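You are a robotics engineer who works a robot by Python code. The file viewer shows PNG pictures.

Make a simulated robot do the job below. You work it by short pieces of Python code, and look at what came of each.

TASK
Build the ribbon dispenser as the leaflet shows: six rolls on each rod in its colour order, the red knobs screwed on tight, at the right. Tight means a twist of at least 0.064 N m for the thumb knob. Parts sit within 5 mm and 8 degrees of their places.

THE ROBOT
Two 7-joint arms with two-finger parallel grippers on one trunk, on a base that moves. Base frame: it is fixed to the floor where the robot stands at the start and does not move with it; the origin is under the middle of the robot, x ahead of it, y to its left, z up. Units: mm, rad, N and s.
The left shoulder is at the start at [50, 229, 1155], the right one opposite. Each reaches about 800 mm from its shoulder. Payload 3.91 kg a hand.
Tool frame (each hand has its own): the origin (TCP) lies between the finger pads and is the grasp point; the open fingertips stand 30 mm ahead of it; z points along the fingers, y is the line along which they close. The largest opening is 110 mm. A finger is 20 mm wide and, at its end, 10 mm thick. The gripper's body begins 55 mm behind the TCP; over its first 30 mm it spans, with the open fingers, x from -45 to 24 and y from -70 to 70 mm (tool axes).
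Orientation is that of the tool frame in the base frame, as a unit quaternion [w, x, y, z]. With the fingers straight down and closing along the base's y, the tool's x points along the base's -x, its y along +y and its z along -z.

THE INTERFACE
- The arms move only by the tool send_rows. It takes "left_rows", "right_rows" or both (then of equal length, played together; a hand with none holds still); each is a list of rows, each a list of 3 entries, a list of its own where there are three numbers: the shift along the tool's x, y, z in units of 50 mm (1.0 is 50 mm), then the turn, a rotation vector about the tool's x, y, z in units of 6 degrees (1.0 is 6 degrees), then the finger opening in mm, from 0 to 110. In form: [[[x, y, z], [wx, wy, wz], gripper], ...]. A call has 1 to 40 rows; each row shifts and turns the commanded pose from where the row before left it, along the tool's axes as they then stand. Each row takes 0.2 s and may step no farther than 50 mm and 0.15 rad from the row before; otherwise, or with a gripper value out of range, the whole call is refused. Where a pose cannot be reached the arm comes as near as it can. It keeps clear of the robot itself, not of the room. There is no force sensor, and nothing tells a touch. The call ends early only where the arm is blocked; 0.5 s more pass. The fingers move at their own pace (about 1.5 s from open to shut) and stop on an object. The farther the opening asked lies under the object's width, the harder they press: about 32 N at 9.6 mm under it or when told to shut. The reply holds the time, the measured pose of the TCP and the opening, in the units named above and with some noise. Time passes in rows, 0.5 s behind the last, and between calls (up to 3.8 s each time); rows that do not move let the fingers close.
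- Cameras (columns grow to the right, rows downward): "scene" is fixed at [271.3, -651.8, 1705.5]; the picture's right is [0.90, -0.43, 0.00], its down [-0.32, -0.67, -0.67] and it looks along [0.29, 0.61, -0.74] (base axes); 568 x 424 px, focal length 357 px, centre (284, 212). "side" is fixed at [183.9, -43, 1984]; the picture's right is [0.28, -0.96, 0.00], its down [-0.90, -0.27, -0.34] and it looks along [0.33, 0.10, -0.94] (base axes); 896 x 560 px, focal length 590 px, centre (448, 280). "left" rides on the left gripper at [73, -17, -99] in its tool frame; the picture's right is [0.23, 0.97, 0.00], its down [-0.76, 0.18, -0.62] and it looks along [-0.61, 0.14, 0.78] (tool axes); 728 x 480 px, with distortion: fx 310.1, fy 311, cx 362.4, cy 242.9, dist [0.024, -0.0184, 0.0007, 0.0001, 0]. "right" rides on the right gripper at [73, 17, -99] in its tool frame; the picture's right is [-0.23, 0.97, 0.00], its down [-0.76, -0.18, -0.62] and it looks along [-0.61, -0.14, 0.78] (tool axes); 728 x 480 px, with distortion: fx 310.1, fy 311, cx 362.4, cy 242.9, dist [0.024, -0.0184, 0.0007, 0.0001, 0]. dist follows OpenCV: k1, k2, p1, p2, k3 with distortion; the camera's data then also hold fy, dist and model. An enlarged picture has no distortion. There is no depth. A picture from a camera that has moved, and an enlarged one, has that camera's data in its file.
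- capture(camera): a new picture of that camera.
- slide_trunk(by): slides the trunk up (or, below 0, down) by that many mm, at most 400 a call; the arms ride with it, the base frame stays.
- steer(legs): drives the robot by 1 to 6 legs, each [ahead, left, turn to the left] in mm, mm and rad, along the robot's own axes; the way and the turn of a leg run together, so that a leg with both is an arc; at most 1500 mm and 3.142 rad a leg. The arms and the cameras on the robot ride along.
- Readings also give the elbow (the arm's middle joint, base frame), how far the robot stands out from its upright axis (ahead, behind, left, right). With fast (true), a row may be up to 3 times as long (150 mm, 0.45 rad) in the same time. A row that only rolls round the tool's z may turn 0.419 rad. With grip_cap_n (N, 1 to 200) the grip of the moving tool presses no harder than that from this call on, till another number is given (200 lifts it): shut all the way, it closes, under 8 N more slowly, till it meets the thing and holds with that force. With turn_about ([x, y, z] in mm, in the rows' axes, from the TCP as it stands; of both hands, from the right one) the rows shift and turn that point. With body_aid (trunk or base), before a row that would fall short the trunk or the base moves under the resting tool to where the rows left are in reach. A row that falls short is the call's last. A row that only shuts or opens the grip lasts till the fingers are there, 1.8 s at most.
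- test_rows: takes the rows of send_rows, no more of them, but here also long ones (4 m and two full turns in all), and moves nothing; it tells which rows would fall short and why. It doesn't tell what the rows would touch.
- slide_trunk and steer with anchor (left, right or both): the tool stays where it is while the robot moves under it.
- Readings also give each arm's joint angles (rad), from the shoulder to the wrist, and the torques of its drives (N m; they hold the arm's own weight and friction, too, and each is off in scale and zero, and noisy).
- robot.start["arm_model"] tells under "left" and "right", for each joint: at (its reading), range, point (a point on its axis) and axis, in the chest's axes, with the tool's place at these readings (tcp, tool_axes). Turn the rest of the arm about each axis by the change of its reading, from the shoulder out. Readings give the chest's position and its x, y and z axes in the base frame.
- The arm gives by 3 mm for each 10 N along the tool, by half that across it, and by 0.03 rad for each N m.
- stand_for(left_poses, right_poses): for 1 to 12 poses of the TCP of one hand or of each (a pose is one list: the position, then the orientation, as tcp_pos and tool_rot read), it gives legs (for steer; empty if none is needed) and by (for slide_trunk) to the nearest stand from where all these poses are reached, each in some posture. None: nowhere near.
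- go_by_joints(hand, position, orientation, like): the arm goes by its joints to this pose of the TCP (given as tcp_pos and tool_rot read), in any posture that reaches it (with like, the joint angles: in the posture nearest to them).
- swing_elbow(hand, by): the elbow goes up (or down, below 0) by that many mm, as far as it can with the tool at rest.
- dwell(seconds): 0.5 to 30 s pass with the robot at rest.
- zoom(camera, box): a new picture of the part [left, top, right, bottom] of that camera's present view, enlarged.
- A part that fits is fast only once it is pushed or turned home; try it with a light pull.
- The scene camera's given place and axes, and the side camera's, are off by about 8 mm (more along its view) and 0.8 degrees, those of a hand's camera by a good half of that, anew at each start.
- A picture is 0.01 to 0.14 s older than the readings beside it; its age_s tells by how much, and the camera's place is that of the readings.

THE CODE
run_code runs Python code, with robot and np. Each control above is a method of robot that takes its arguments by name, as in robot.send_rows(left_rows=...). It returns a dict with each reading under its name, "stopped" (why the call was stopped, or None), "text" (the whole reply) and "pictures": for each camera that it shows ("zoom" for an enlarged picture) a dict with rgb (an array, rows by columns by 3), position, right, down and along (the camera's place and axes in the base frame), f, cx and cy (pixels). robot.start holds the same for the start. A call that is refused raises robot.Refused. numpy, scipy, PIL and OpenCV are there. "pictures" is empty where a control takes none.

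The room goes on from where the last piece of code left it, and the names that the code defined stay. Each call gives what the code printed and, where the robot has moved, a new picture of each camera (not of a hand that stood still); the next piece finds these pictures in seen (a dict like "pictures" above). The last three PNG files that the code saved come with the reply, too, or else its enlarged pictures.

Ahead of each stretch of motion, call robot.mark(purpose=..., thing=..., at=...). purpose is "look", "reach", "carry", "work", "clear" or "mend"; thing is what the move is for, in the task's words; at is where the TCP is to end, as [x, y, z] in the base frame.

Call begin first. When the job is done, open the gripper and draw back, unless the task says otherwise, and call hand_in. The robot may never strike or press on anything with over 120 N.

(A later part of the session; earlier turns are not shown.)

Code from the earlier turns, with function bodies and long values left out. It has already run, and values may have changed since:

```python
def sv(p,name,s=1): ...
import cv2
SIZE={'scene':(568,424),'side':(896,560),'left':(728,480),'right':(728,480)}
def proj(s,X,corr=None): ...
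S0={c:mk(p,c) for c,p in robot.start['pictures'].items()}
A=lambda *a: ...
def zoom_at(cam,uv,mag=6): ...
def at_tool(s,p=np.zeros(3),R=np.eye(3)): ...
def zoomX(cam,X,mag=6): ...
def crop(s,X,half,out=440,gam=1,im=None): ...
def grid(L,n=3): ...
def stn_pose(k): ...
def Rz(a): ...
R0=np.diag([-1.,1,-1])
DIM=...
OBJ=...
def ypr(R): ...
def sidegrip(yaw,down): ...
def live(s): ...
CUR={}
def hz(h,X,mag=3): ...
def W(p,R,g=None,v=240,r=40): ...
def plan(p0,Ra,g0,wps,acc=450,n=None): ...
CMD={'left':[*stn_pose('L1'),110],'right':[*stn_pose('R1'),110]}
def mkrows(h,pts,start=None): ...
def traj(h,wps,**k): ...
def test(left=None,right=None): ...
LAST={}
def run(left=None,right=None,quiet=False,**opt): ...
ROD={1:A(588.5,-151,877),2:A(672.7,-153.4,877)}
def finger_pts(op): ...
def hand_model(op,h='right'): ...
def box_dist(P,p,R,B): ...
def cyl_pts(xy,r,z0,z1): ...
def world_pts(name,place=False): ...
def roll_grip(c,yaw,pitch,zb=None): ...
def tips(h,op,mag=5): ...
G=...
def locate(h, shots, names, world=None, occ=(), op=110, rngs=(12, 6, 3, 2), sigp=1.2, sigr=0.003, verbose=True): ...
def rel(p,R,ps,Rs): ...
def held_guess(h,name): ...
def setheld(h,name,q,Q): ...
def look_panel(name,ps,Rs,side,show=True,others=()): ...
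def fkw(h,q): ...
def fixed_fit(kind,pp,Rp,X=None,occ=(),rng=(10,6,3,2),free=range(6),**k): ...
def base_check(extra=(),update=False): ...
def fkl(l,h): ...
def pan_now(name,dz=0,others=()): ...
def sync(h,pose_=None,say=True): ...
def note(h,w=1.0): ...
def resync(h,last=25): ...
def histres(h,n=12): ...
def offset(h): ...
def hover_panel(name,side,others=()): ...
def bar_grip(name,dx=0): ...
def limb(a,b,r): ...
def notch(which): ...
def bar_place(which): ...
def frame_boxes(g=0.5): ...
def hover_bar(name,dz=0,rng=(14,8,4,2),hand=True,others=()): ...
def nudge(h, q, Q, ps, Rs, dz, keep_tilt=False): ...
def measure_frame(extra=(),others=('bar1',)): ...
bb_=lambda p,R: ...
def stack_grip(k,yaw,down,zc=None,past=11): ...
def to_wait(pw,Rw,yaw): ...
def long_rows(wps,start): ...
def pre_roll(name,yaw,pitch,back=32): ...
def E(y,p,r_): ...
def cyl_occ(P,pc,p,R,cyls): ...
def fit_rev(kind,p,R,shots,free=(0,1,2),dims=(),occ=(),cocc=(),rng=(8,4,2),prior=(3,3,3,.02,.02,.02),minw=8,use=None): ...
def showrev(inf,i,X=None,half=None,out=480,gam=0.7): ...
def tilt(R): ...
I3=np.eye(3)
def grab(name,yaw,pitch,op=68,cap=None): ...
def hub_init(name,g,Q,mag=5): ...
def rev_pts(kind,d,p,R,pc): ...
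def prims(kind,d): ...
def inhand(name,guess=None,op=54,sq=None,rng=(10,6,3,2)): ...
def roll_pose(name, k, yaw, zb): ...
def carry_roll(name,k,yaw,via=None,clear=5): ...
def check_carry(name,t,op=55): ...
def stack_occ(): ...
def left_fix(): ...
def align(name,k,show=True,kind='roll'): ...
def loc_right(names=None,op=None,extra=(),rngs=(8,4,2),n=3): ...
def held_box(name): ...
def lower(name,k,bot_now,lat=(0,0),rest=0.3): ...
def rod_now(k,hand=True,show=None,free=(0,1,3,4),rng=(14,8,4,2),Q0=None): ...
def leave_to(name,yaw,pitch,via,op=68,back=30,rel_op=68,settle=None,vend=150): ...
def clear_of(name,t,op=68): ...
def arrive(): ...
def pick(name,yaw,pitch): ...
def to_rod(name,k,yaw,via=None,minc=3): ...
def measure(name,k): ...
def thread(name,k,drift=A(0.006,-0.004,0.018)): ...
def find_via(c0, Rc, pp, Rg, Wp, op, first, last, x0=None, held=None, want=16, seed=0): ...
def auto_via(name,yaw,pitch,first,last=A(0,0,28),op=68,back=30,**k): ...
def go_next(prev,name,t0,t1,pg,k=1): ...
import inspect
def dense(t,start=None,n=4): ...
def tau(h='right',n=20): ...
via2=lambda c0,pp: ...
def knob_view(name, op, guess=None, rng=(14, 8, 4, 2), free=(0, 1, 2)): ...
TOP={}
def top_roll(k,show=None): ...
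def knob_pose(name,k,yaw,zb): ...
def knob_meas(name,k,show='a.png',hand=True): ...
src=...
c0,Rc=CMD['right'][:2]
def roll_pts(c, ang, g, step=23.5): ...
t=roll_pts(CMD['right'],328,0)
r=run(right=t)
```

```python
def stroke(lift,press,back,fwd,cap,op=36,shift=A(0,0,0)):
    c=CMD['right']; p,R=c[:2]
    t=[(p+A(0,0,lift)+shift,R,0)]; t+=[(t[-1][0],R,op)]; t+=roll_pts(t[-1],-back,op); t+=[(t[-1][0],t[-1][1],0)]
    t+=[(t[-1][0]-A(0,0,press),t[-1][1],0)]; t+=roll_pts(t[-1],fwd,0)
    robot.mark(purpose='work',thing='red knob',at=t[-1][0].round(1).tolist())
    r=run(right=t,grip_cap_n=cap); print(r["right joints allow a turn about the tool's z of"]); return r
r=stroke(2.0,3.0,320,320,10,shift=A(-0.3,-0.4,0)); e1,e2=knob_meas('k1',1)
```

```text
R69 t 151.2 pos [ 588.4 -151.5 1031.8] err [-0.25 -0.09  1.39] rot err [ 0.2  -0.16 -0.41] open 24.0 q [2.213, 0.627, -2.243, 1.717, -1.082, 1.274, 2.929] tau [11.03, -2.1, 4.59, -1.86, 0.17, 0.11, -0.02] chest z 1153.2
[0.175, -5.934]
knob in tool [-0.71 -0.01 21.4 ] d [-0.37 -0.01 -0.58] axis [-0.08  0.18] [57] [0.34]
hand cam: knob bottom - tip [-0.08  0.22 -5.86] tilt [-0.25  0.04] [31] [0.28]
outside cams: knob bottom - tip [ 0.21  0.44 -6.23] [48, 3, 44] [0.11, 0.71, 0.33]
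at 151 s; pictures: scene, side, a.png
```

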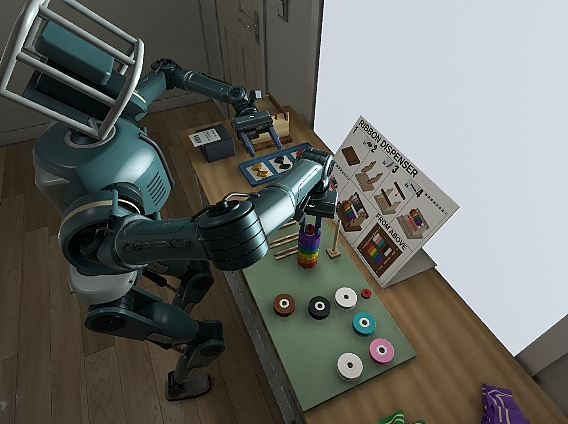

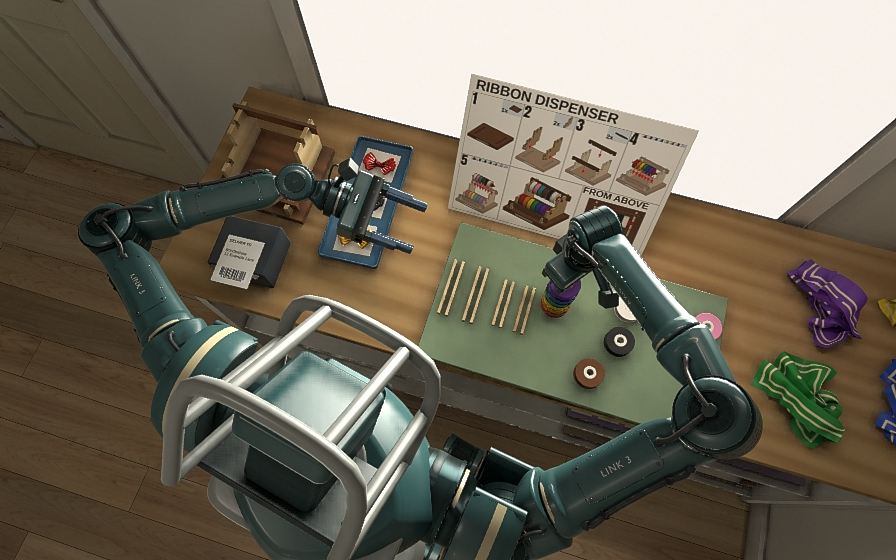

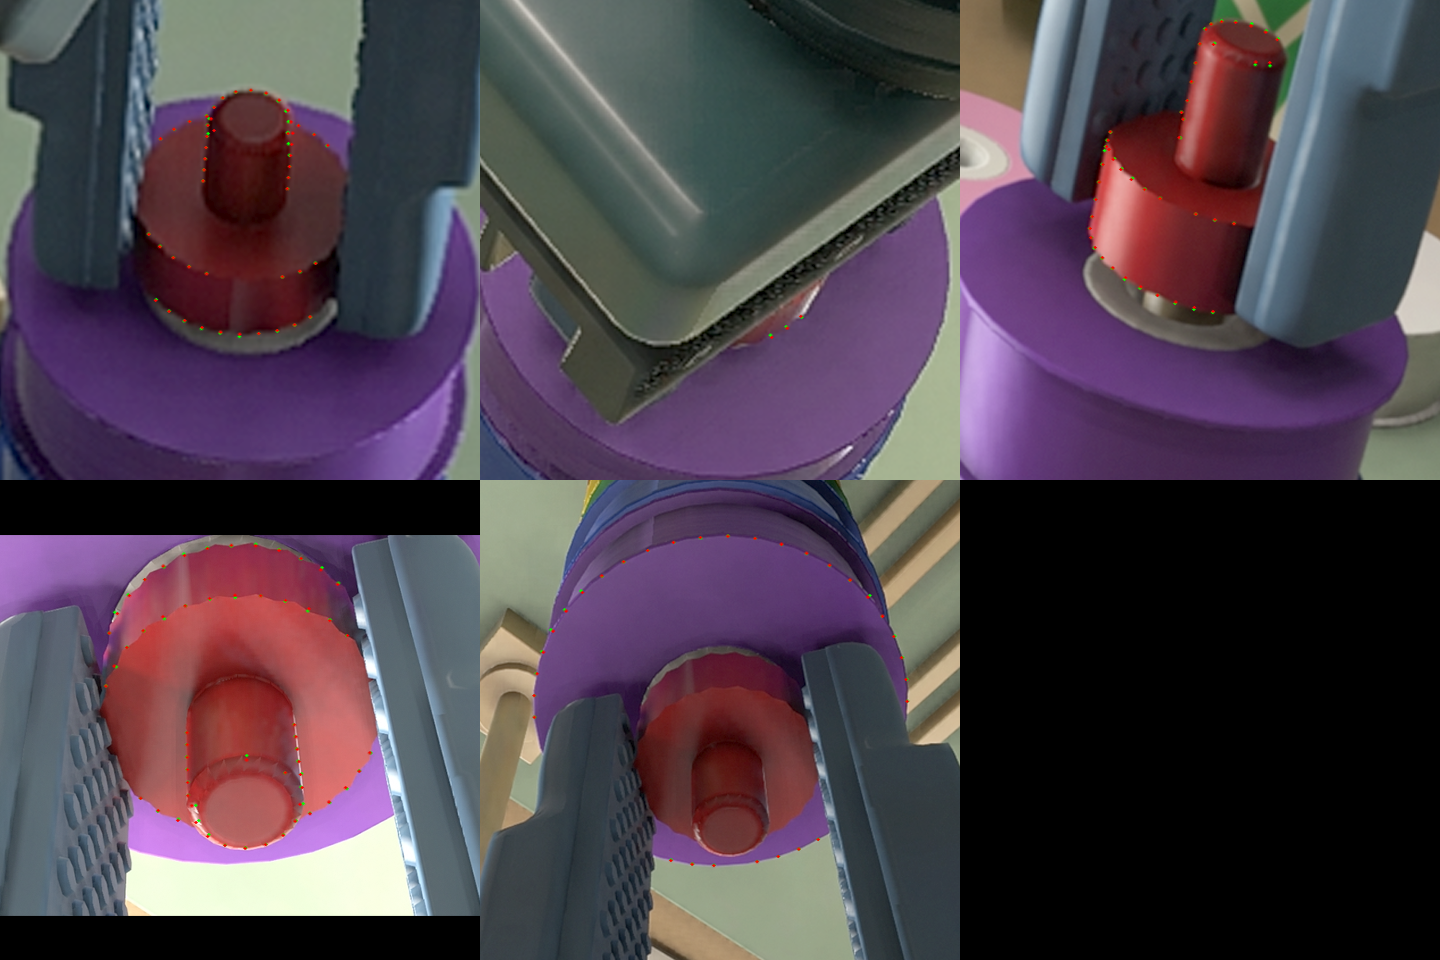

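```python
def unwrap_ring(s,c,Q,r0,r1,z0,z1,n=720,m=40):
    # picture of a ring or cylinder strip, by angle
    a=np.radians(np.arange(n)*360/n); f=np.linspace(0,1,m)[:,None]; rr=r0+(r1-r0)*f; zz=z0+(z1-z0)*f+0*a
    P=np.stack([rr*np.cos(a),rr*np.sin(a),zz],-1).reshape(-1,3)@Q.T+c; u=proj(s,P).reshape(m,n,2).astype(np.float32)
    return cv2.remap(s['rgb'],u[...,0],u[...,1],cv2.INTER_LINEAR)
SEAM=[]
def seam_pics(k):
    c=A(*TOP[k][0]); X=c-A(0,0,50)
    sh=[zoomX('scene',X,5),live(hz('left',X,3.5))]
    out=[]
    for s in sh:
        im=unwrap_ring(s,c,I3,26.6,26.6,2,-122,n=720,m=250); out.append(im)
    im=np.hstack([out[0][:,240:660],out[1][:,0:360]]); SEAM.append(im); return im
a0=seam_pics(1)
r=stroke(2.2,3.0,320,320,10); e1,e2=knob_meas('k1',1)
a1=seam_pics(1); sv(cv2.resize((255*(np.vstack([a0,a1])/255.)**0.6).astype(np.uint8),None,fx=1.8,fy=1.8),'b.png')
```

```text
R70 t 159.8 pos [ 589.4 -150.7 1030.2] err [0.75 0.71 0.59] rot err [-0.06 -0.41 -0.15] open 23.7 q [2.197, 0.63, -2.224, 1.723, -1.103, 1.279, 2.939] tau [11.19, -1.49, 3.24, -2.09, -0.12, -0.2, -0.05] chest z 1154.4
[0.175, -5.934]
knob in tool [-0.13  0.   21.47] d [0.59 0.01 0.08] axis [-0.08  0.34] [53] [0.27]
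hand cam: knob bottom - tip [-0.01  0.33 -6.74] tilt [-0.49  0.26] [32] [0.23]
outside cams: knob bottom - tip [ 0.29  1.25 -7.16] [50, 3, 42] [0.17, 0.3, 0.4]
at 160 s; pictures: scene, side, a.png, b.png
```

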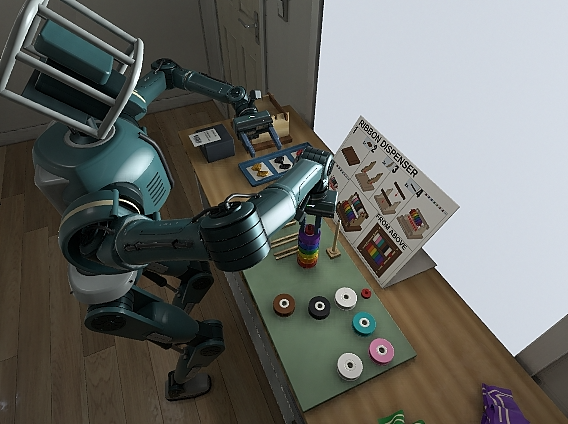

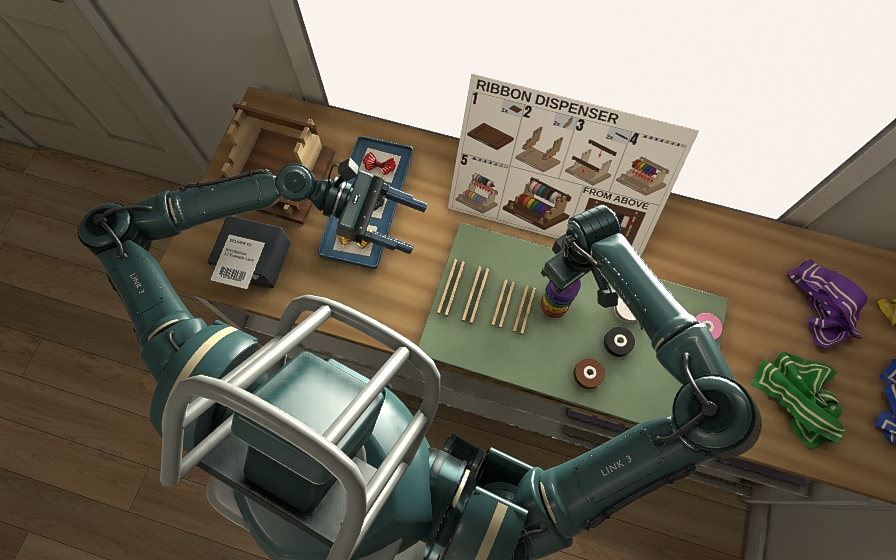

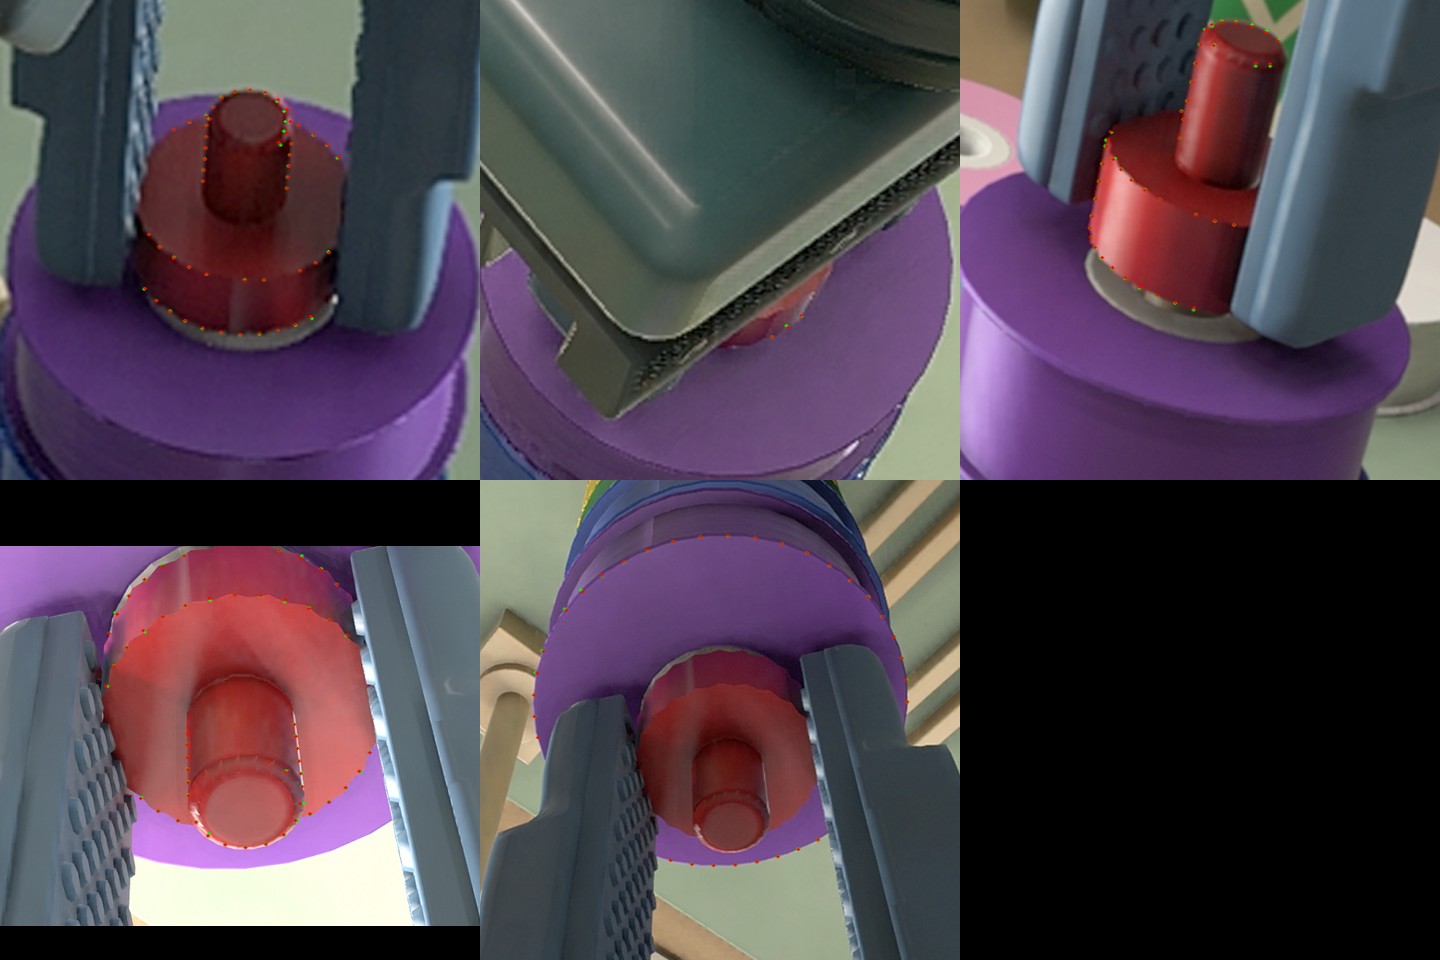

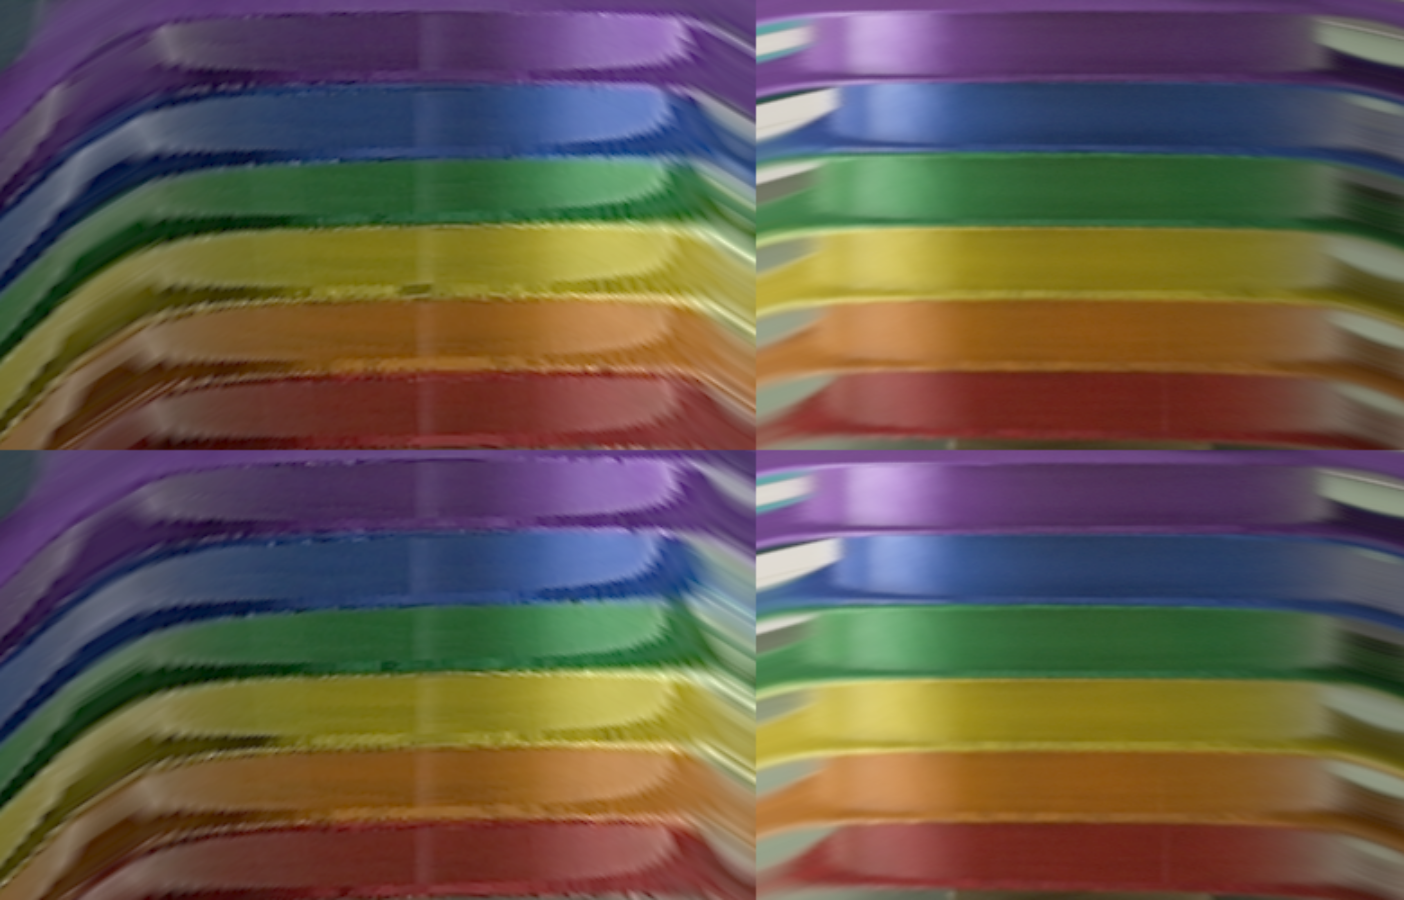

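```python
def knurl(name,show=None,N=None):
    g,Q=G[name]; z=Q[:,2]; x=A(1,0,0)-z*z[0]; x/=np.linalg.norm(x); Q=np.stack([x,np.cross(z,x),z],1)
    out=[]
    for rep in range(2):
        s=at_tool(zoom_at('right',proj(at_tool(S0['right']),g+Q@A(0,0,-2)),6))
        for z0 in(0,-9.75):
            im=unwrap_ring(s,g,Q,11.7,13.7,z0,z0,n=720,m=41).astype(float); im=np.roll(im,120,1)[:,:240]
            im=cv2.GaussianBlur(im,(0,0),1.0); d=np.linalg.norm(np.gradient(im,axis=0),axis=2)**4
            e=(d[4:-4]*np.arange(4,37)[:,None]).sum(0)/d[4:-4].sum(0); a=np.radians(np.arange(240)*0.5-60); e=e-np.polyval(np.polyfit(a,e,3),a); w=np.hanning(240)
            F={n:(w*e*np.exp(-1j*n*a)).sum()/w.sum() for n in range(14,34)}; n=N or max(F,key=lambda n:abs(F[n]))
            out.append((n,round(abs(F[n])*0.1,3),round(float(-np.degrees(np.angle(F[n]))/n),2)))
            if show and rep==0: sv(cv2.resize(im.astype(np.uint8),None,fx=5,fy=6),show+str(int(z0))+'.png')
    print('knurl (count, amp, phase deg)',out); return out
o=knurl('k1','k')
```

```text
knurl (count, amp, phase deg) [(24, np.float64(0.153), 7.1), (24, np.float64(0.123), 7.33), (24, np.float64(0.153), 7.11), (24, np.float64(0.123), 7.32)]
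at 160 s; pictures: k0.png, k-9.png
```

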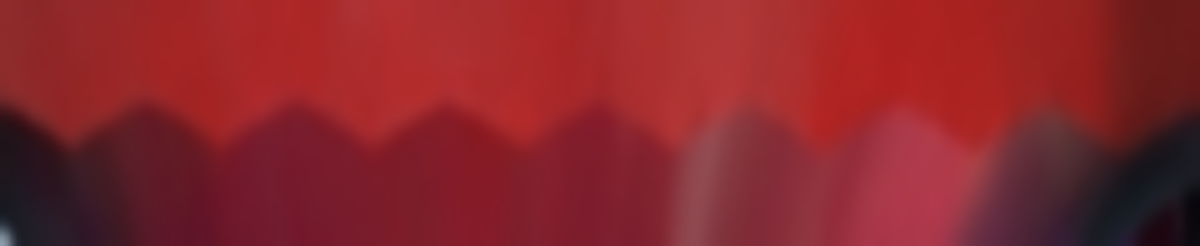

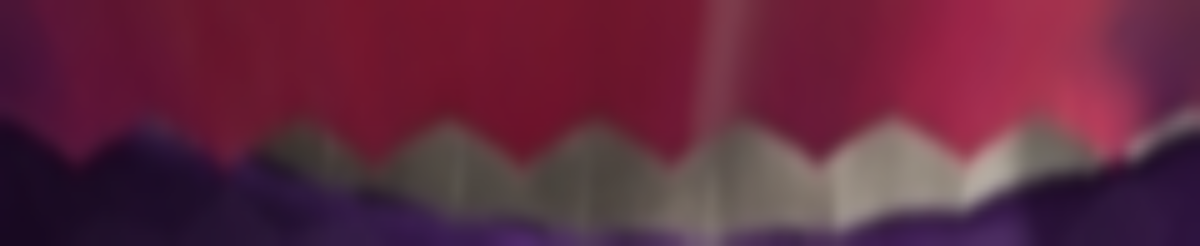

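```python
def roll_phase(k,N=None,show=None):
    # angle of the top roll's faceted rim in the base frame, from the right hand's camera
    p0,R_=stn_pose(CUR['right']); qt,Qt=TOP[k]; a=R_.T@(qt-p0); Rc=CMD['right'][1]; yw=np.degrees(np.arctan2(Rc[1,0],Rc[0,0]))
    Q=R_.T@Qt; z=Q[:,2]; x=A(1,0,0)-z*z[0]; x/=np.linalg.norm(x); Q=np.stack([x,np.cross(z,x),z],1)
    s=at_tool(zoom_at('right',proj(at_tool(S0['right']),a+A(14,0,0)),5))
    im=unwrap_ring(s,a,Q,26.8,28.8,0,0,n=720,m=41).astype(float); im=np.roll(im,120,1)[:,:240]
    im=cv2.GaussianBlur(im,(0,0),1.2); d=np.linalg.norm(np.gradient(im,axis=0),axis=2)**4
    e=(d[3:-3]*np.arange(3,38)[:,None]).sum(0)/d[3:-3].sum(0); an=np.radians(np.arange(240)*0.5-60); e=e-np.polyval(np.polyfit(an,e,4),an); w=np.hanning(240)
    F={n:(w*e*np.exp(-1j*n*an)).sum()/w.sum() for n in range(16,66)}; n=N or max(F,key=lambda n:abs(F[n])); ph=(-np.degrees(np.angle(F[n]))/n+yw)%(360/n)
    if show: sv(cv2.resize(im.astype(np.uint8),None,fx=5,fy=6),show)
    print('roll rim: count',n,'amp %.3f'%(abs(F[n])*0.1),'phase in base %.2f'%ph); return ph
roll_phase(1,show='a.png')
```

```text
roll rim: count 34 amp 0.040 phase in base 0.91
at 160 s; pictures: a.png
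```

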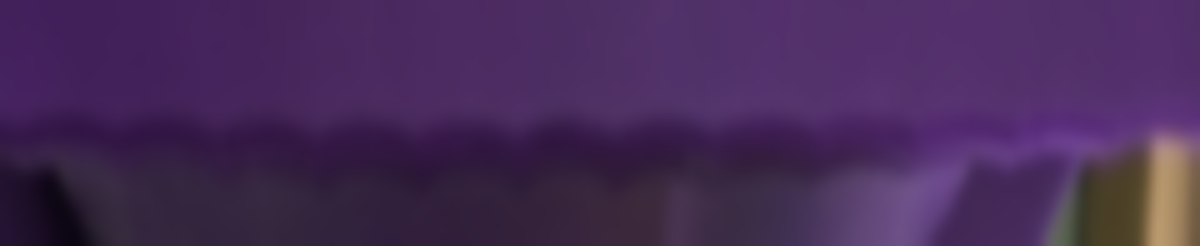

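```python
def regrip(lift,back,cap,op=36,shift=A(0,0,0)):
    c=CMD['right']; p,R=c[:2]
    t=[(p+A(0,0,lift)+shift,R,0)]; t+=[(t[-1][0],R,op)]; t+=roll_pts(t[-1],-back,op); t+=[(t[-1][0],t[-1][1],0)]
    robot.mark(purpose='work',thing='red knob',at=t[-1][0].round(1).tolist())
    return run(right=t,grip_cap_n=cap)
def turn(press,fwd,step=23.5,**k):
    c=CMD['right']; t=[(c[0]-A(0,0,press),c[1],0)] if press else []; t+=roll_pts(t[-1] if t else c,fwd,0,step)
    robot.mark(purpose='work',thing='red knob',at=t[-1][0].round(1).tolist())
    r=run(right=t,**k); print(r["right joints allow a turn about the tool's z of"]); return r
r=regrip(1.8,320,10,shift=A(-0.1,-0.4,0)); knob_meas('k1',1,show=None); knurl('k1',N=24); roll_phase(1,34)
r=turn(3.0,200); knob_meas('k1',1); knurl('k1',N=24); roll_phase(1,34)
```

```text
R71 t 164.8 pos [ 587.9 -152.6 1031.7] err [-0.65 -0.79  0.29] rot err [ 0.23  0.02 -0.18] open 24.4 q [1.847, 0.754, -1.737, 1.721, -1.367, 1.566, -2.553] tau [13.11, -0.93, 6.0, -1.17, -0.04, 0.01, 0.01] chest z 1155.2
knob in tool [-0.59  0.12 21.06] d [-0.46  0.11 -0.42] axis [-0.09  0.35] [56] [0.37]
hand cam: knob bottom - tip [-0.18  0.48 -6.48] tilt [0.05 0.27] [31] [0.2]
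outside cams: knob bottom - tip [ 0.04 -0.19 -6.99] [32, 23, 21] [0.47, 0.57, 0.55]
knurl (count, amp, phase deg) [(24, np.float64(0.159), 2.25), (24, np.float64(0.106), 1.89), (24, np.float64(0.157), 2.3), (24, np.float64(0.109), 1.89)]
roll rim: count 34 amp 0.056 phase in base 3.44
R72 t 167.4 pos [ 588.8 -152.7 1029.9] err [ 0.25 -0.89  1.49] rot err [-0.14 -0.34 -0.15] open 23.6 q [2.021, 0.716, -1.974, 1.726, -1.255, 1.428, 0.909] tau [11.66, -1.39, 4.19, -1.21, -0.17, -0.06, -0.03] chest z 1155.3
[2.269, -3.84]
knob in tool [-0.47  0.03 19.99] d [ 0.12 -0.08 -1.07] axis [-0.63  0.11] [57] [0.26]
hand cam: knob bottom - tip [ 1.65  0.8  -5.56] tilt [-0.68  0.01] [32] [0.39]
outside cams: knob bottom - tip [ 2.51  0.96 -6.29] [0, 1, 11] [None, 0.3, 0.12]
knurl (count, amp, phase deg) [(24, np.float64(0.152), 7.29), (24, np.float64(0.078), 7.0), (24, np.float64(0.151), 7.29), (24, np.float64(0.077), 6.97)]
roll rim: count 34 amp 0.035 phase in base 8.28
at 167 s; pictures: scene, right, side, a.png
```

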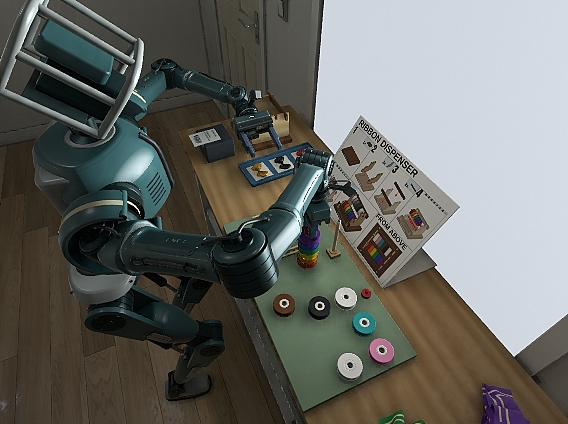

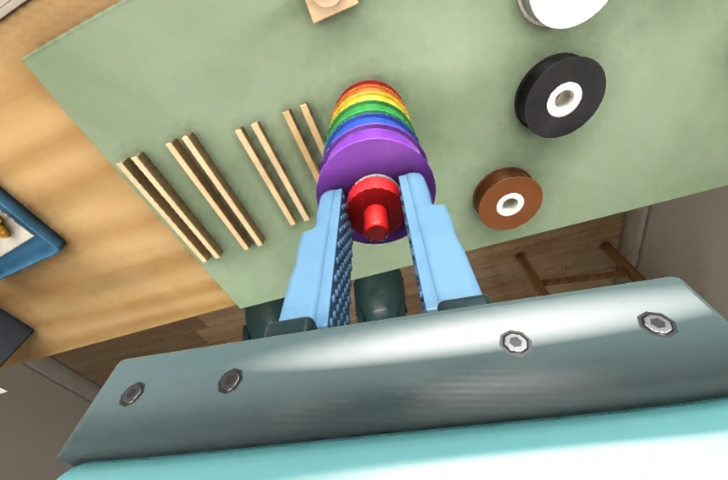

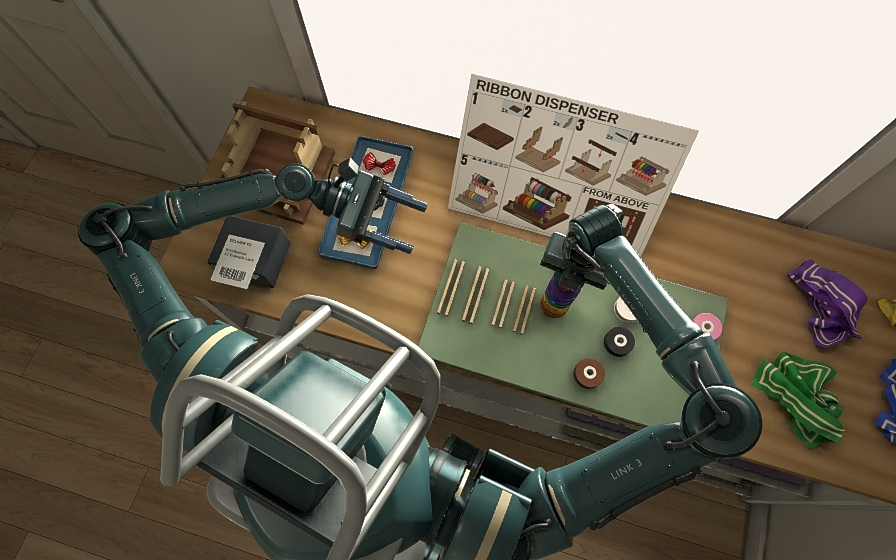

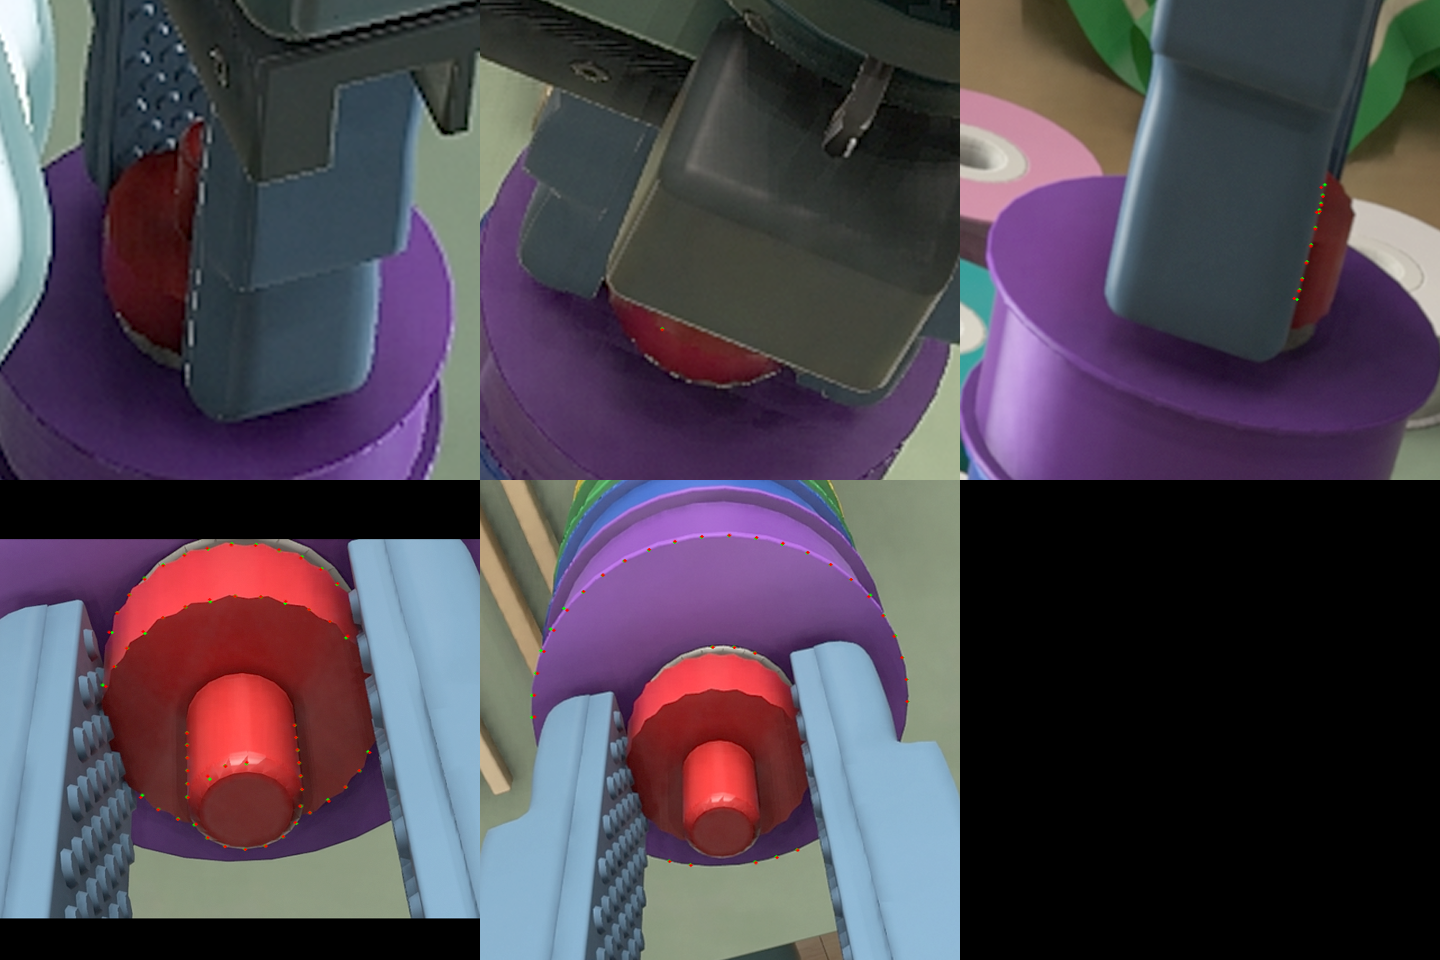

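```python
c0,Rc=CMD['right'][:2]; print(c0,ypr(Rc@R0.T), CMD['left'][0],CMD['left'][2], OBJ['base'][1], notch('rodF'),notch('rodR'))
def roll_blend(pts,R_,ang,f0,f1):
    # lay a roll about the tool's z over a path
    n=len(pts); s=np.clip((np.arange(1,n+1)/n-f0)/(f1-f0),0,1); s=s*s*(3-2*s)*0.5+s*0.5
    return [(p,R@Rz(ang*k),g) for (p,R,g),k in zip(pts,s)]
for PH in(A(575,-40,1145),A(575,-80,1140),A(589,-151,1140),A(560,0,1145)):
    t=plan(c0,Rc,0,[W(c0+A(0,0,40),Rc,r=20),W(PH,Rc)],n=12); t=roll_blend(t,Rc,-190,0.1,1); t+=roll_pts(t[-1],280,0)
    print(PH,robot.test_rows(right_rows=mkrows('right',t))['text'])
    zs=PH[2]-20.5-9.75-123.5-4.2-12
    Rl=sidegrip(-90,0); pl=A(PH[0],PH[1]+20,zs)
    tl=plan(*CMD['left'],[W(pl+A(0,40,0),Rl),W(pl,Rl),W(pl+A(0,0,76),Rl)],n=20)
    print(pl,robot.test_rows(left_rows=mkrows('left',tl))['text'])
```

```text
[ 588.55 -151.81 1028.41] [172.   0.   0.] [ 592.  150. 1070.] 72 [725.98 505.17 859.55] [array([698.09, 579.81, 896.61]), array([693.75, 432.1 , 896.4 ])] [array([763.69, 577.7 , 942.39]), array([759.22, 429.85, 942.35])]
[ 575.  -40. 1145.] every row is in reach
[575.   -20.   975.05] every row is in reach
[ 575.  -80. 1140.] every row is in reach
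[575.   -60.   970.05] every row is in reach
[ 589. -151. 1140.] every row is in reach
[ 589.   -131.    970.05] every row is in reach
[ 560.    0. 1145.] every row is in reach
[560.    20.   975.05] every row is in reach
at 167 s; pictures: scene, side
```

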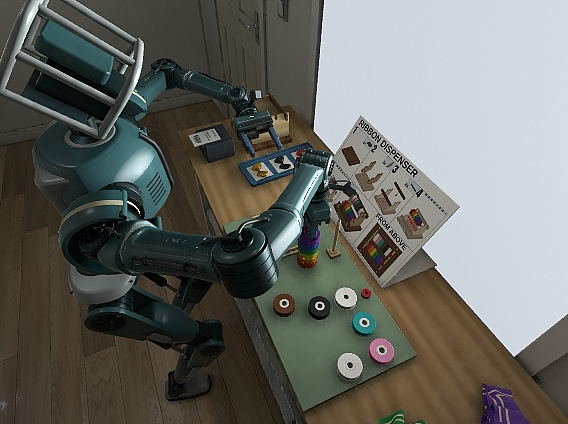

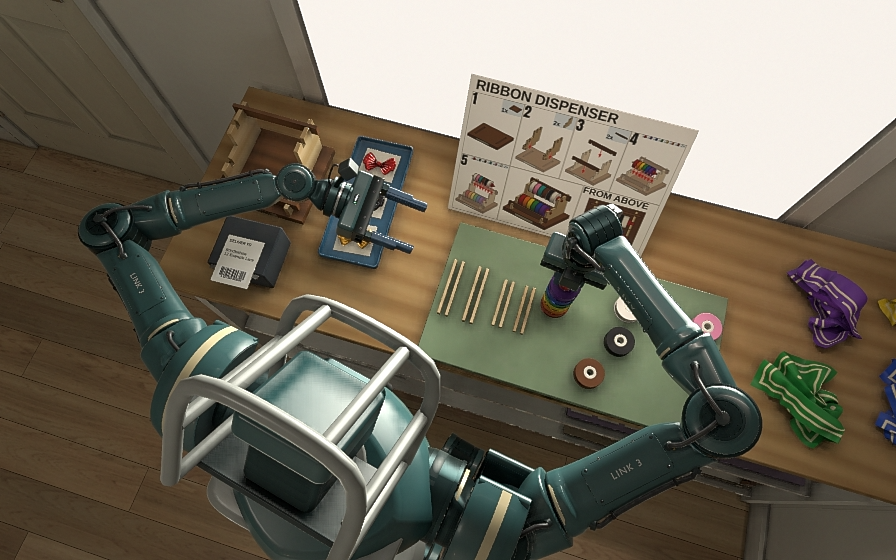

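```python
c0,Rc=CMD['right'][:2]; PH=A(578,-70,1142)
robot.mark(purpose='carry',thing='rod with its six rolls',at=PH.tolist())
t=traj('right',[W(c0+A(0,0,10),Rc,v=30,r=3),W(c0+A(0,0,28),Rc,v=60)])
r=run(right=t,grip_cap_n=20)
g,Qg,inf0=knob_view('k1',r['right_opening'],G['k1'],rng=(8,4,2),free=range(6)); G['k1']=(g,Qg)
X=ROD[1]+A(0,0,5); s=live(hz('left',X,6)); s2=zoomX('scene',X)
sv(grid([crop(s,X,200,480,0.7),crop(s2,X,110,480,0.7),showrev(inf0,0,half=22)]),'a.png')
```

```text
R73 t 168.7 pos [ 588.1 -150.8 1057.4] err [-0.45  1.01  0.99] rot err [-0.01 -0.11  0.09] open 23.3 q [2.059, 0.71, -1.943, 1.7, -1.216, 1.489, 0.892] tau [13.46, -0.94, 6.02, -1.7, 0.03, 0.03, 0.01] chest z 1155.3
knob in tool [-0.61  0.   20.24] d [-0.14 -0.03  0.25] axis [-0.79 -0.1 ] [54] [0.22]
at 169 s; pictures: scene, right, side, a.png
```

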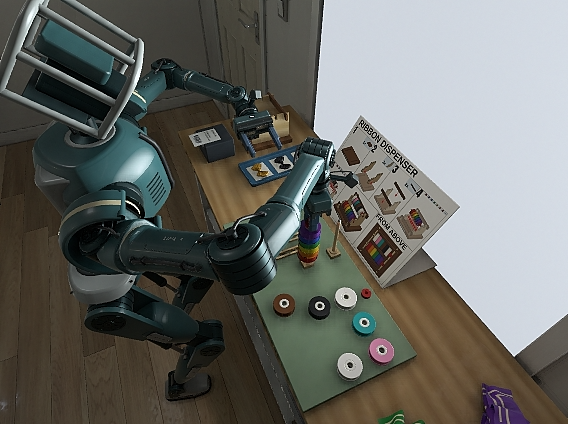

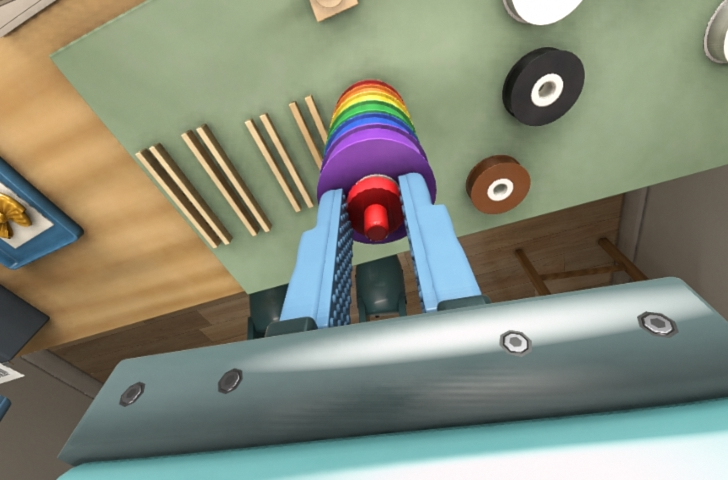

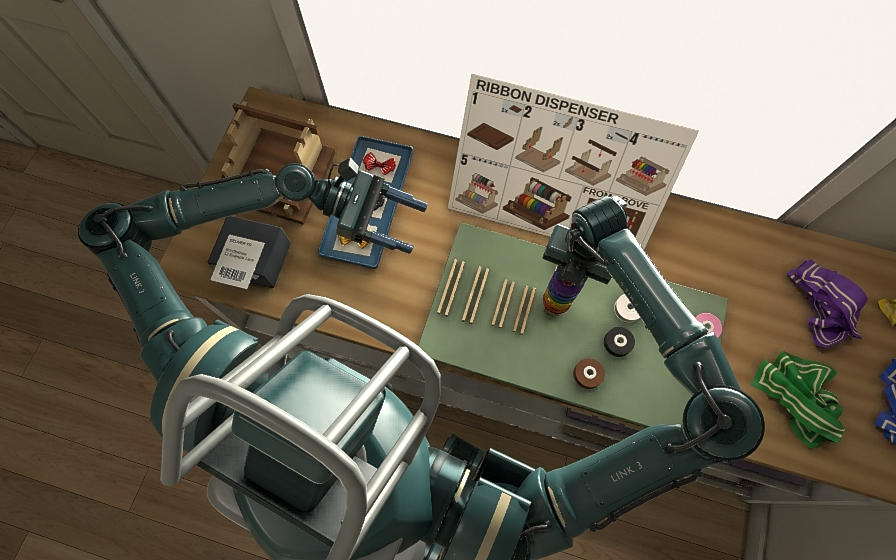

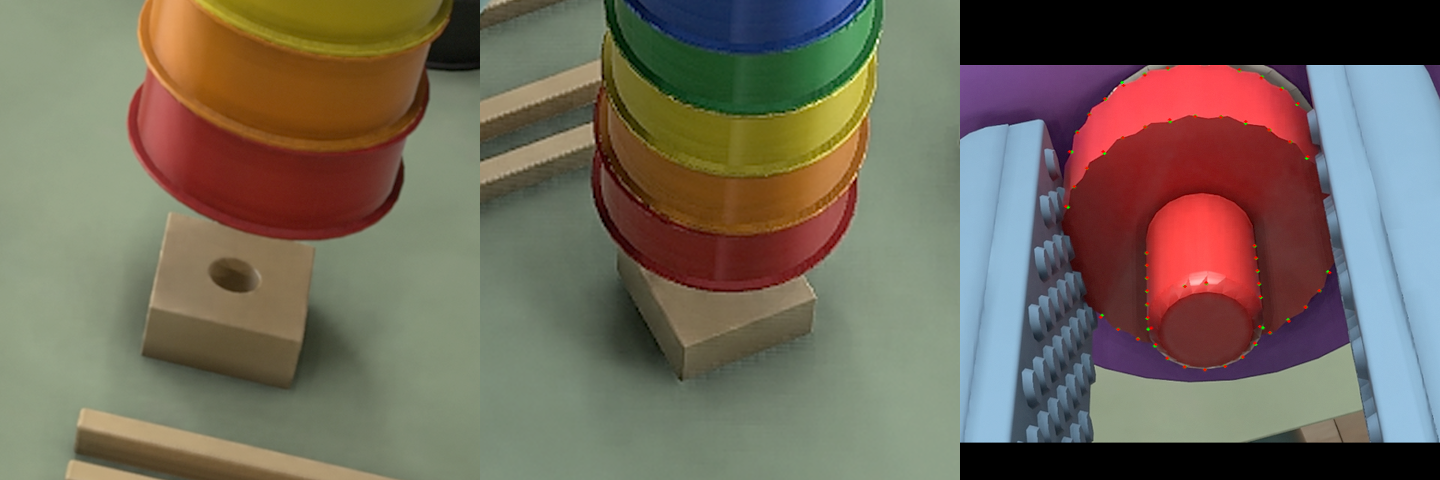

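```python
c0,Rc=CMD['right'][:2]
tr=plan(c0,Rc,0,[W(c0+A(0,0,35),Rc,r=30),W(PH,Rc)],n=14); tr=roll_blend(tr,Rc,-90,0,1)
Rl=sidegrip(-90,0); pl=A(PH[0],PH[1]+20,PH[2]-157.7-12)
tl=plan(*CMD['left'],[W(pl+A(0,60,0),Rl,30)],n=14)
print(test(left=tl,right=tr)); print([round(np.linalg.norm(x[1])*6,1) for x in mkrows('right',tr)])
robot.mark(purpose='reach',thing="rod's lower end, to hold it for tightening the knob",at=pl.round(1).tolist())
r=run(left=tl,right=tr); print(r["right joints allow a turn about the tool's z of"])
g,Qg,inf0=knob_view('k1',r['right_opening'],G['k1'],rng=(8,4,2),free=range(6)); G['k1']=(g,Qg)
X=A(PH[0],PH[1],985); s=live(hz('left',X,3)); sv(s['rgb'],'a.png')
```

```text
every row is in reach
[np.float64(3.9), np.float64(5.1), np.float64(6.0), np.float64(6.8), np.float64(7.4), np.float64(7.8), np.float64(8.0), np.float64(8.0), np.float64(7.8), np.float64(7.4), np.float64(6.8), np.float64(6.0), np.float64(5.1), np.float64(3.9)]
L74 t 171.8 pos [581.2   9.4 970.3] err [ 3.2 -0.6 -2. ] rot err [-0.11  0.23 -0.34] open 29.7 q [0.775, 0.641, -1.15, 1.798, 2.461, -0.408, 1.639] tau [10.9, 1.03, 5.8, 4.3, 0.36, 0.19, 0.02] chest z 1153.9
R74 t 171.8 pos [ 578.7  -69.9 1140.7] err [ 0.7  0.1 -1.3] rot err [ 0.06 -0.25 -0.03] open 23.3 q [2.07, 0.529, -1.679, 1.616, -1.138, 1.695, -0.492] tau [12.96, -1.06, 5.28, -2.56, -0.02, 0.06, -0.08] chest z 1153.9
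[3.84, -2.618]
knob in tool [-0.9  -0.08 20.83] d [-0.29 -0.08  0.59] axis [-0.53 -0.11] [54] [0.35]
at 172 s; pictures: scene, right, left, side, a.png
```

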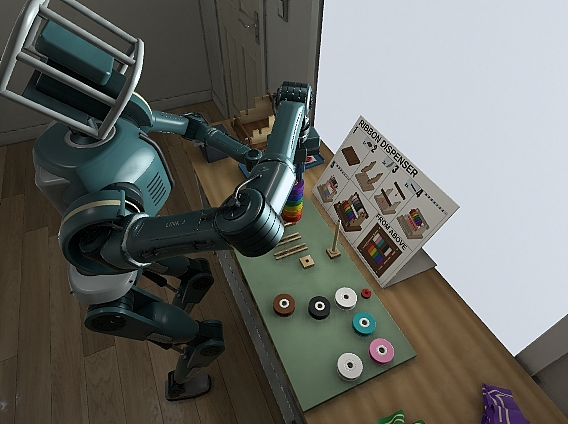

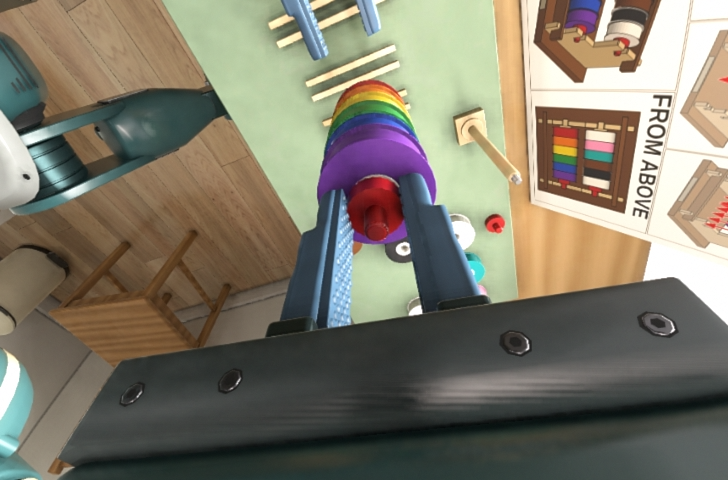

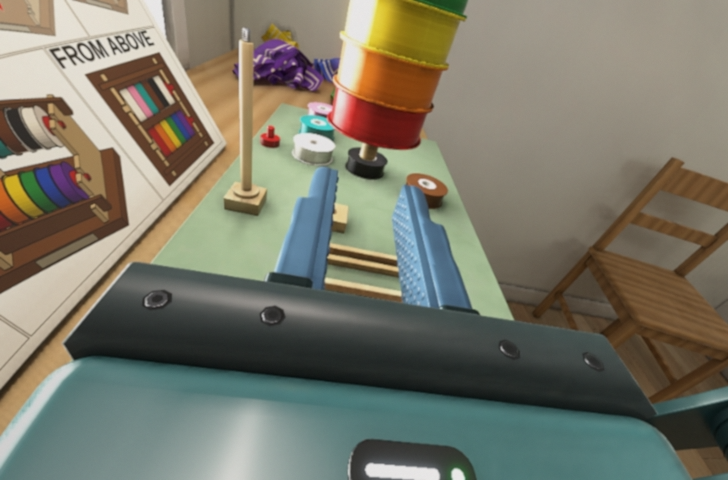

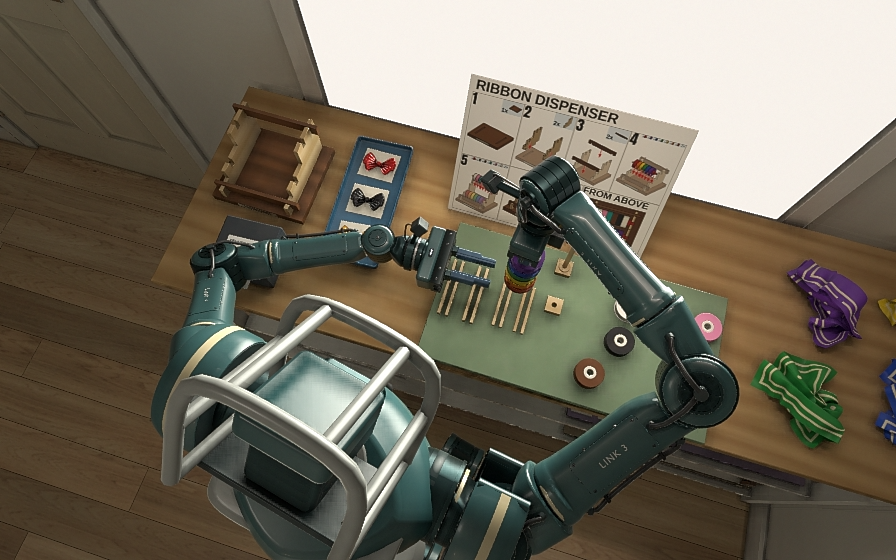

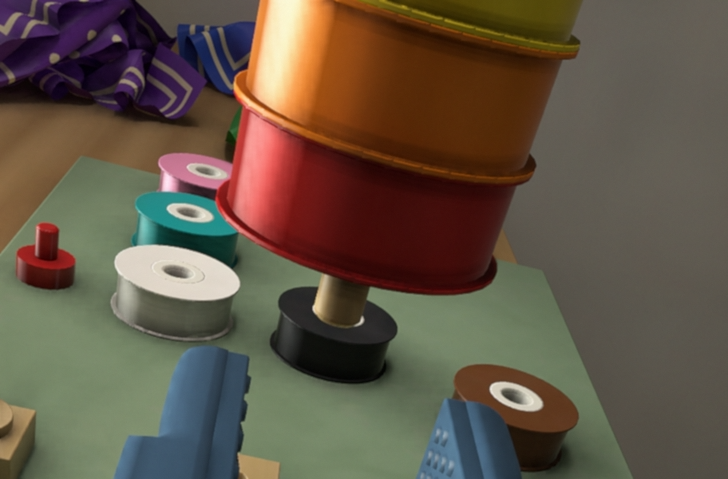

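```python
_prA=prims
def prims(kind,d):
    if kind=='stub': return [('c',0,27.8,'b',72),('s',-4.2-d['ls']+1.5,-5,4.94,10),('c',-4.2-d['ls']+0.3,4.8,'b',20),('c',19.9+0.8,27.8,'b',48)][:3],[(0.3,119,26.0),(-4.2,0,11.4),(-4.2-d['ls']+0.5,-4,4.5)]
    return _prA(kind,d)
DIM['stub']={'ls':13.0}
pL,RL=CMD['left'][:2]; pR,RR=CMD['right'][:2]; g,Qg=G['k1']
o=pR+RR@(g+Qg@A(0,0,-9.75-123.5)); print('collar top predicted',o)
a=RL.T@(o-pL); s=[at_tool(zoom_at('left',proj(at_tool(S0['left']),a+A(-5,0,0)),5))]
q,Q,d,inf=fit_rev('stub',a,RL.T,s,free=(0,1,2),dims=['ls'],rng=(22,12,6,3,2),prior=(4,4,4,.01,.01,.01),cocc=[(a,RL.T,[(1.0,20,27.8)])]*0,use=lambda s,P:(P[:,2]>-1)|(P[:,2]<-10))
print('collar top in left tool',q,'pred',a,d,inf['n'],inf['mad']); sv(showrev(inf,0,q+A(-4,0,0),36,800),'a.png')
# the left fingers as the right camera sees them
print(LAST['left_elbow'])
```

```text
collar top predicted [578.22 -69.69 987.93]
collar top in left tool [16.54  1.41 78.87] pred [15.63 -0.22 79.69] {'ls': 14.262694659572514} [54] [0.34]
[446.1, 472.0, 974.9]
at 172 s; pictures: a.png
```

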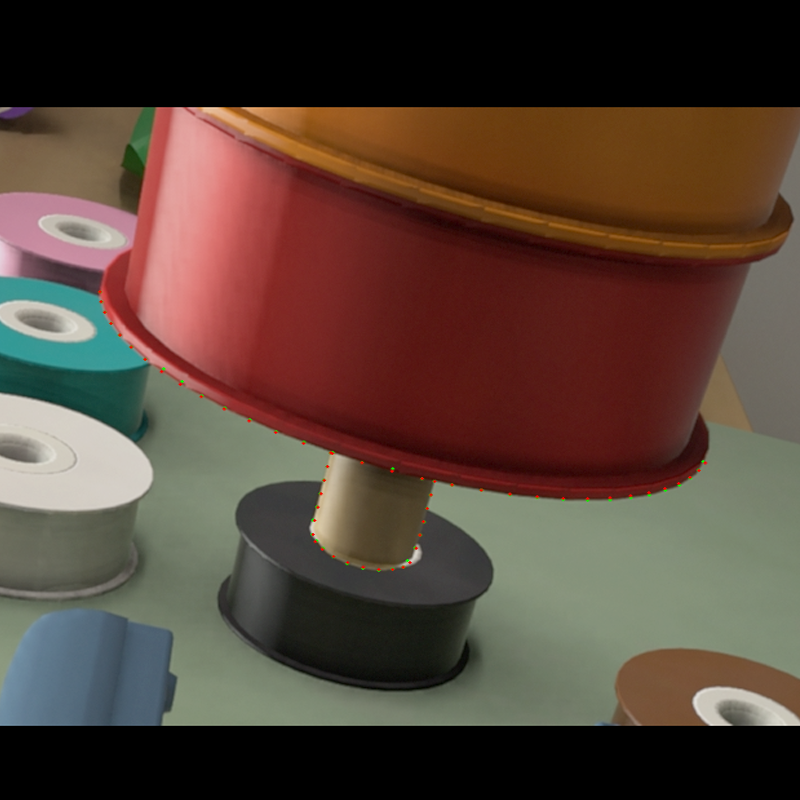

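```python
X=A(520,440,920)
ims=[]
for cam in('scene','side'):
    s=zoomX(cam,X,4); ims.append(cv2.resize((255*(s['rgb']/255.)**0.6).astype(np.uint8),(720,500)))
for cam in('scene','side'):
    s=S0[cam]; u=proj(s,X); W_,H_=SIZE[cam]; x0,y0=int(u[0]-W_/8),int(u[1]-H_/8); im=s['rgb'][y0:y0+H_//4,x0:x0+W_//4]; ims.append(cv2.resize((255*(im/255.)**0.6).astype(np.uint8),(720,500),interpolation=cv2.INTER_CUBIC)); print(cam,x0,y0,im.shape)
sv(grid(ims,2),'a.png')
```

```text
scene 143 85 (106, 142, 3)
side 145 181 (140, 224, 3)
at 172 s; pictures: a.png
```

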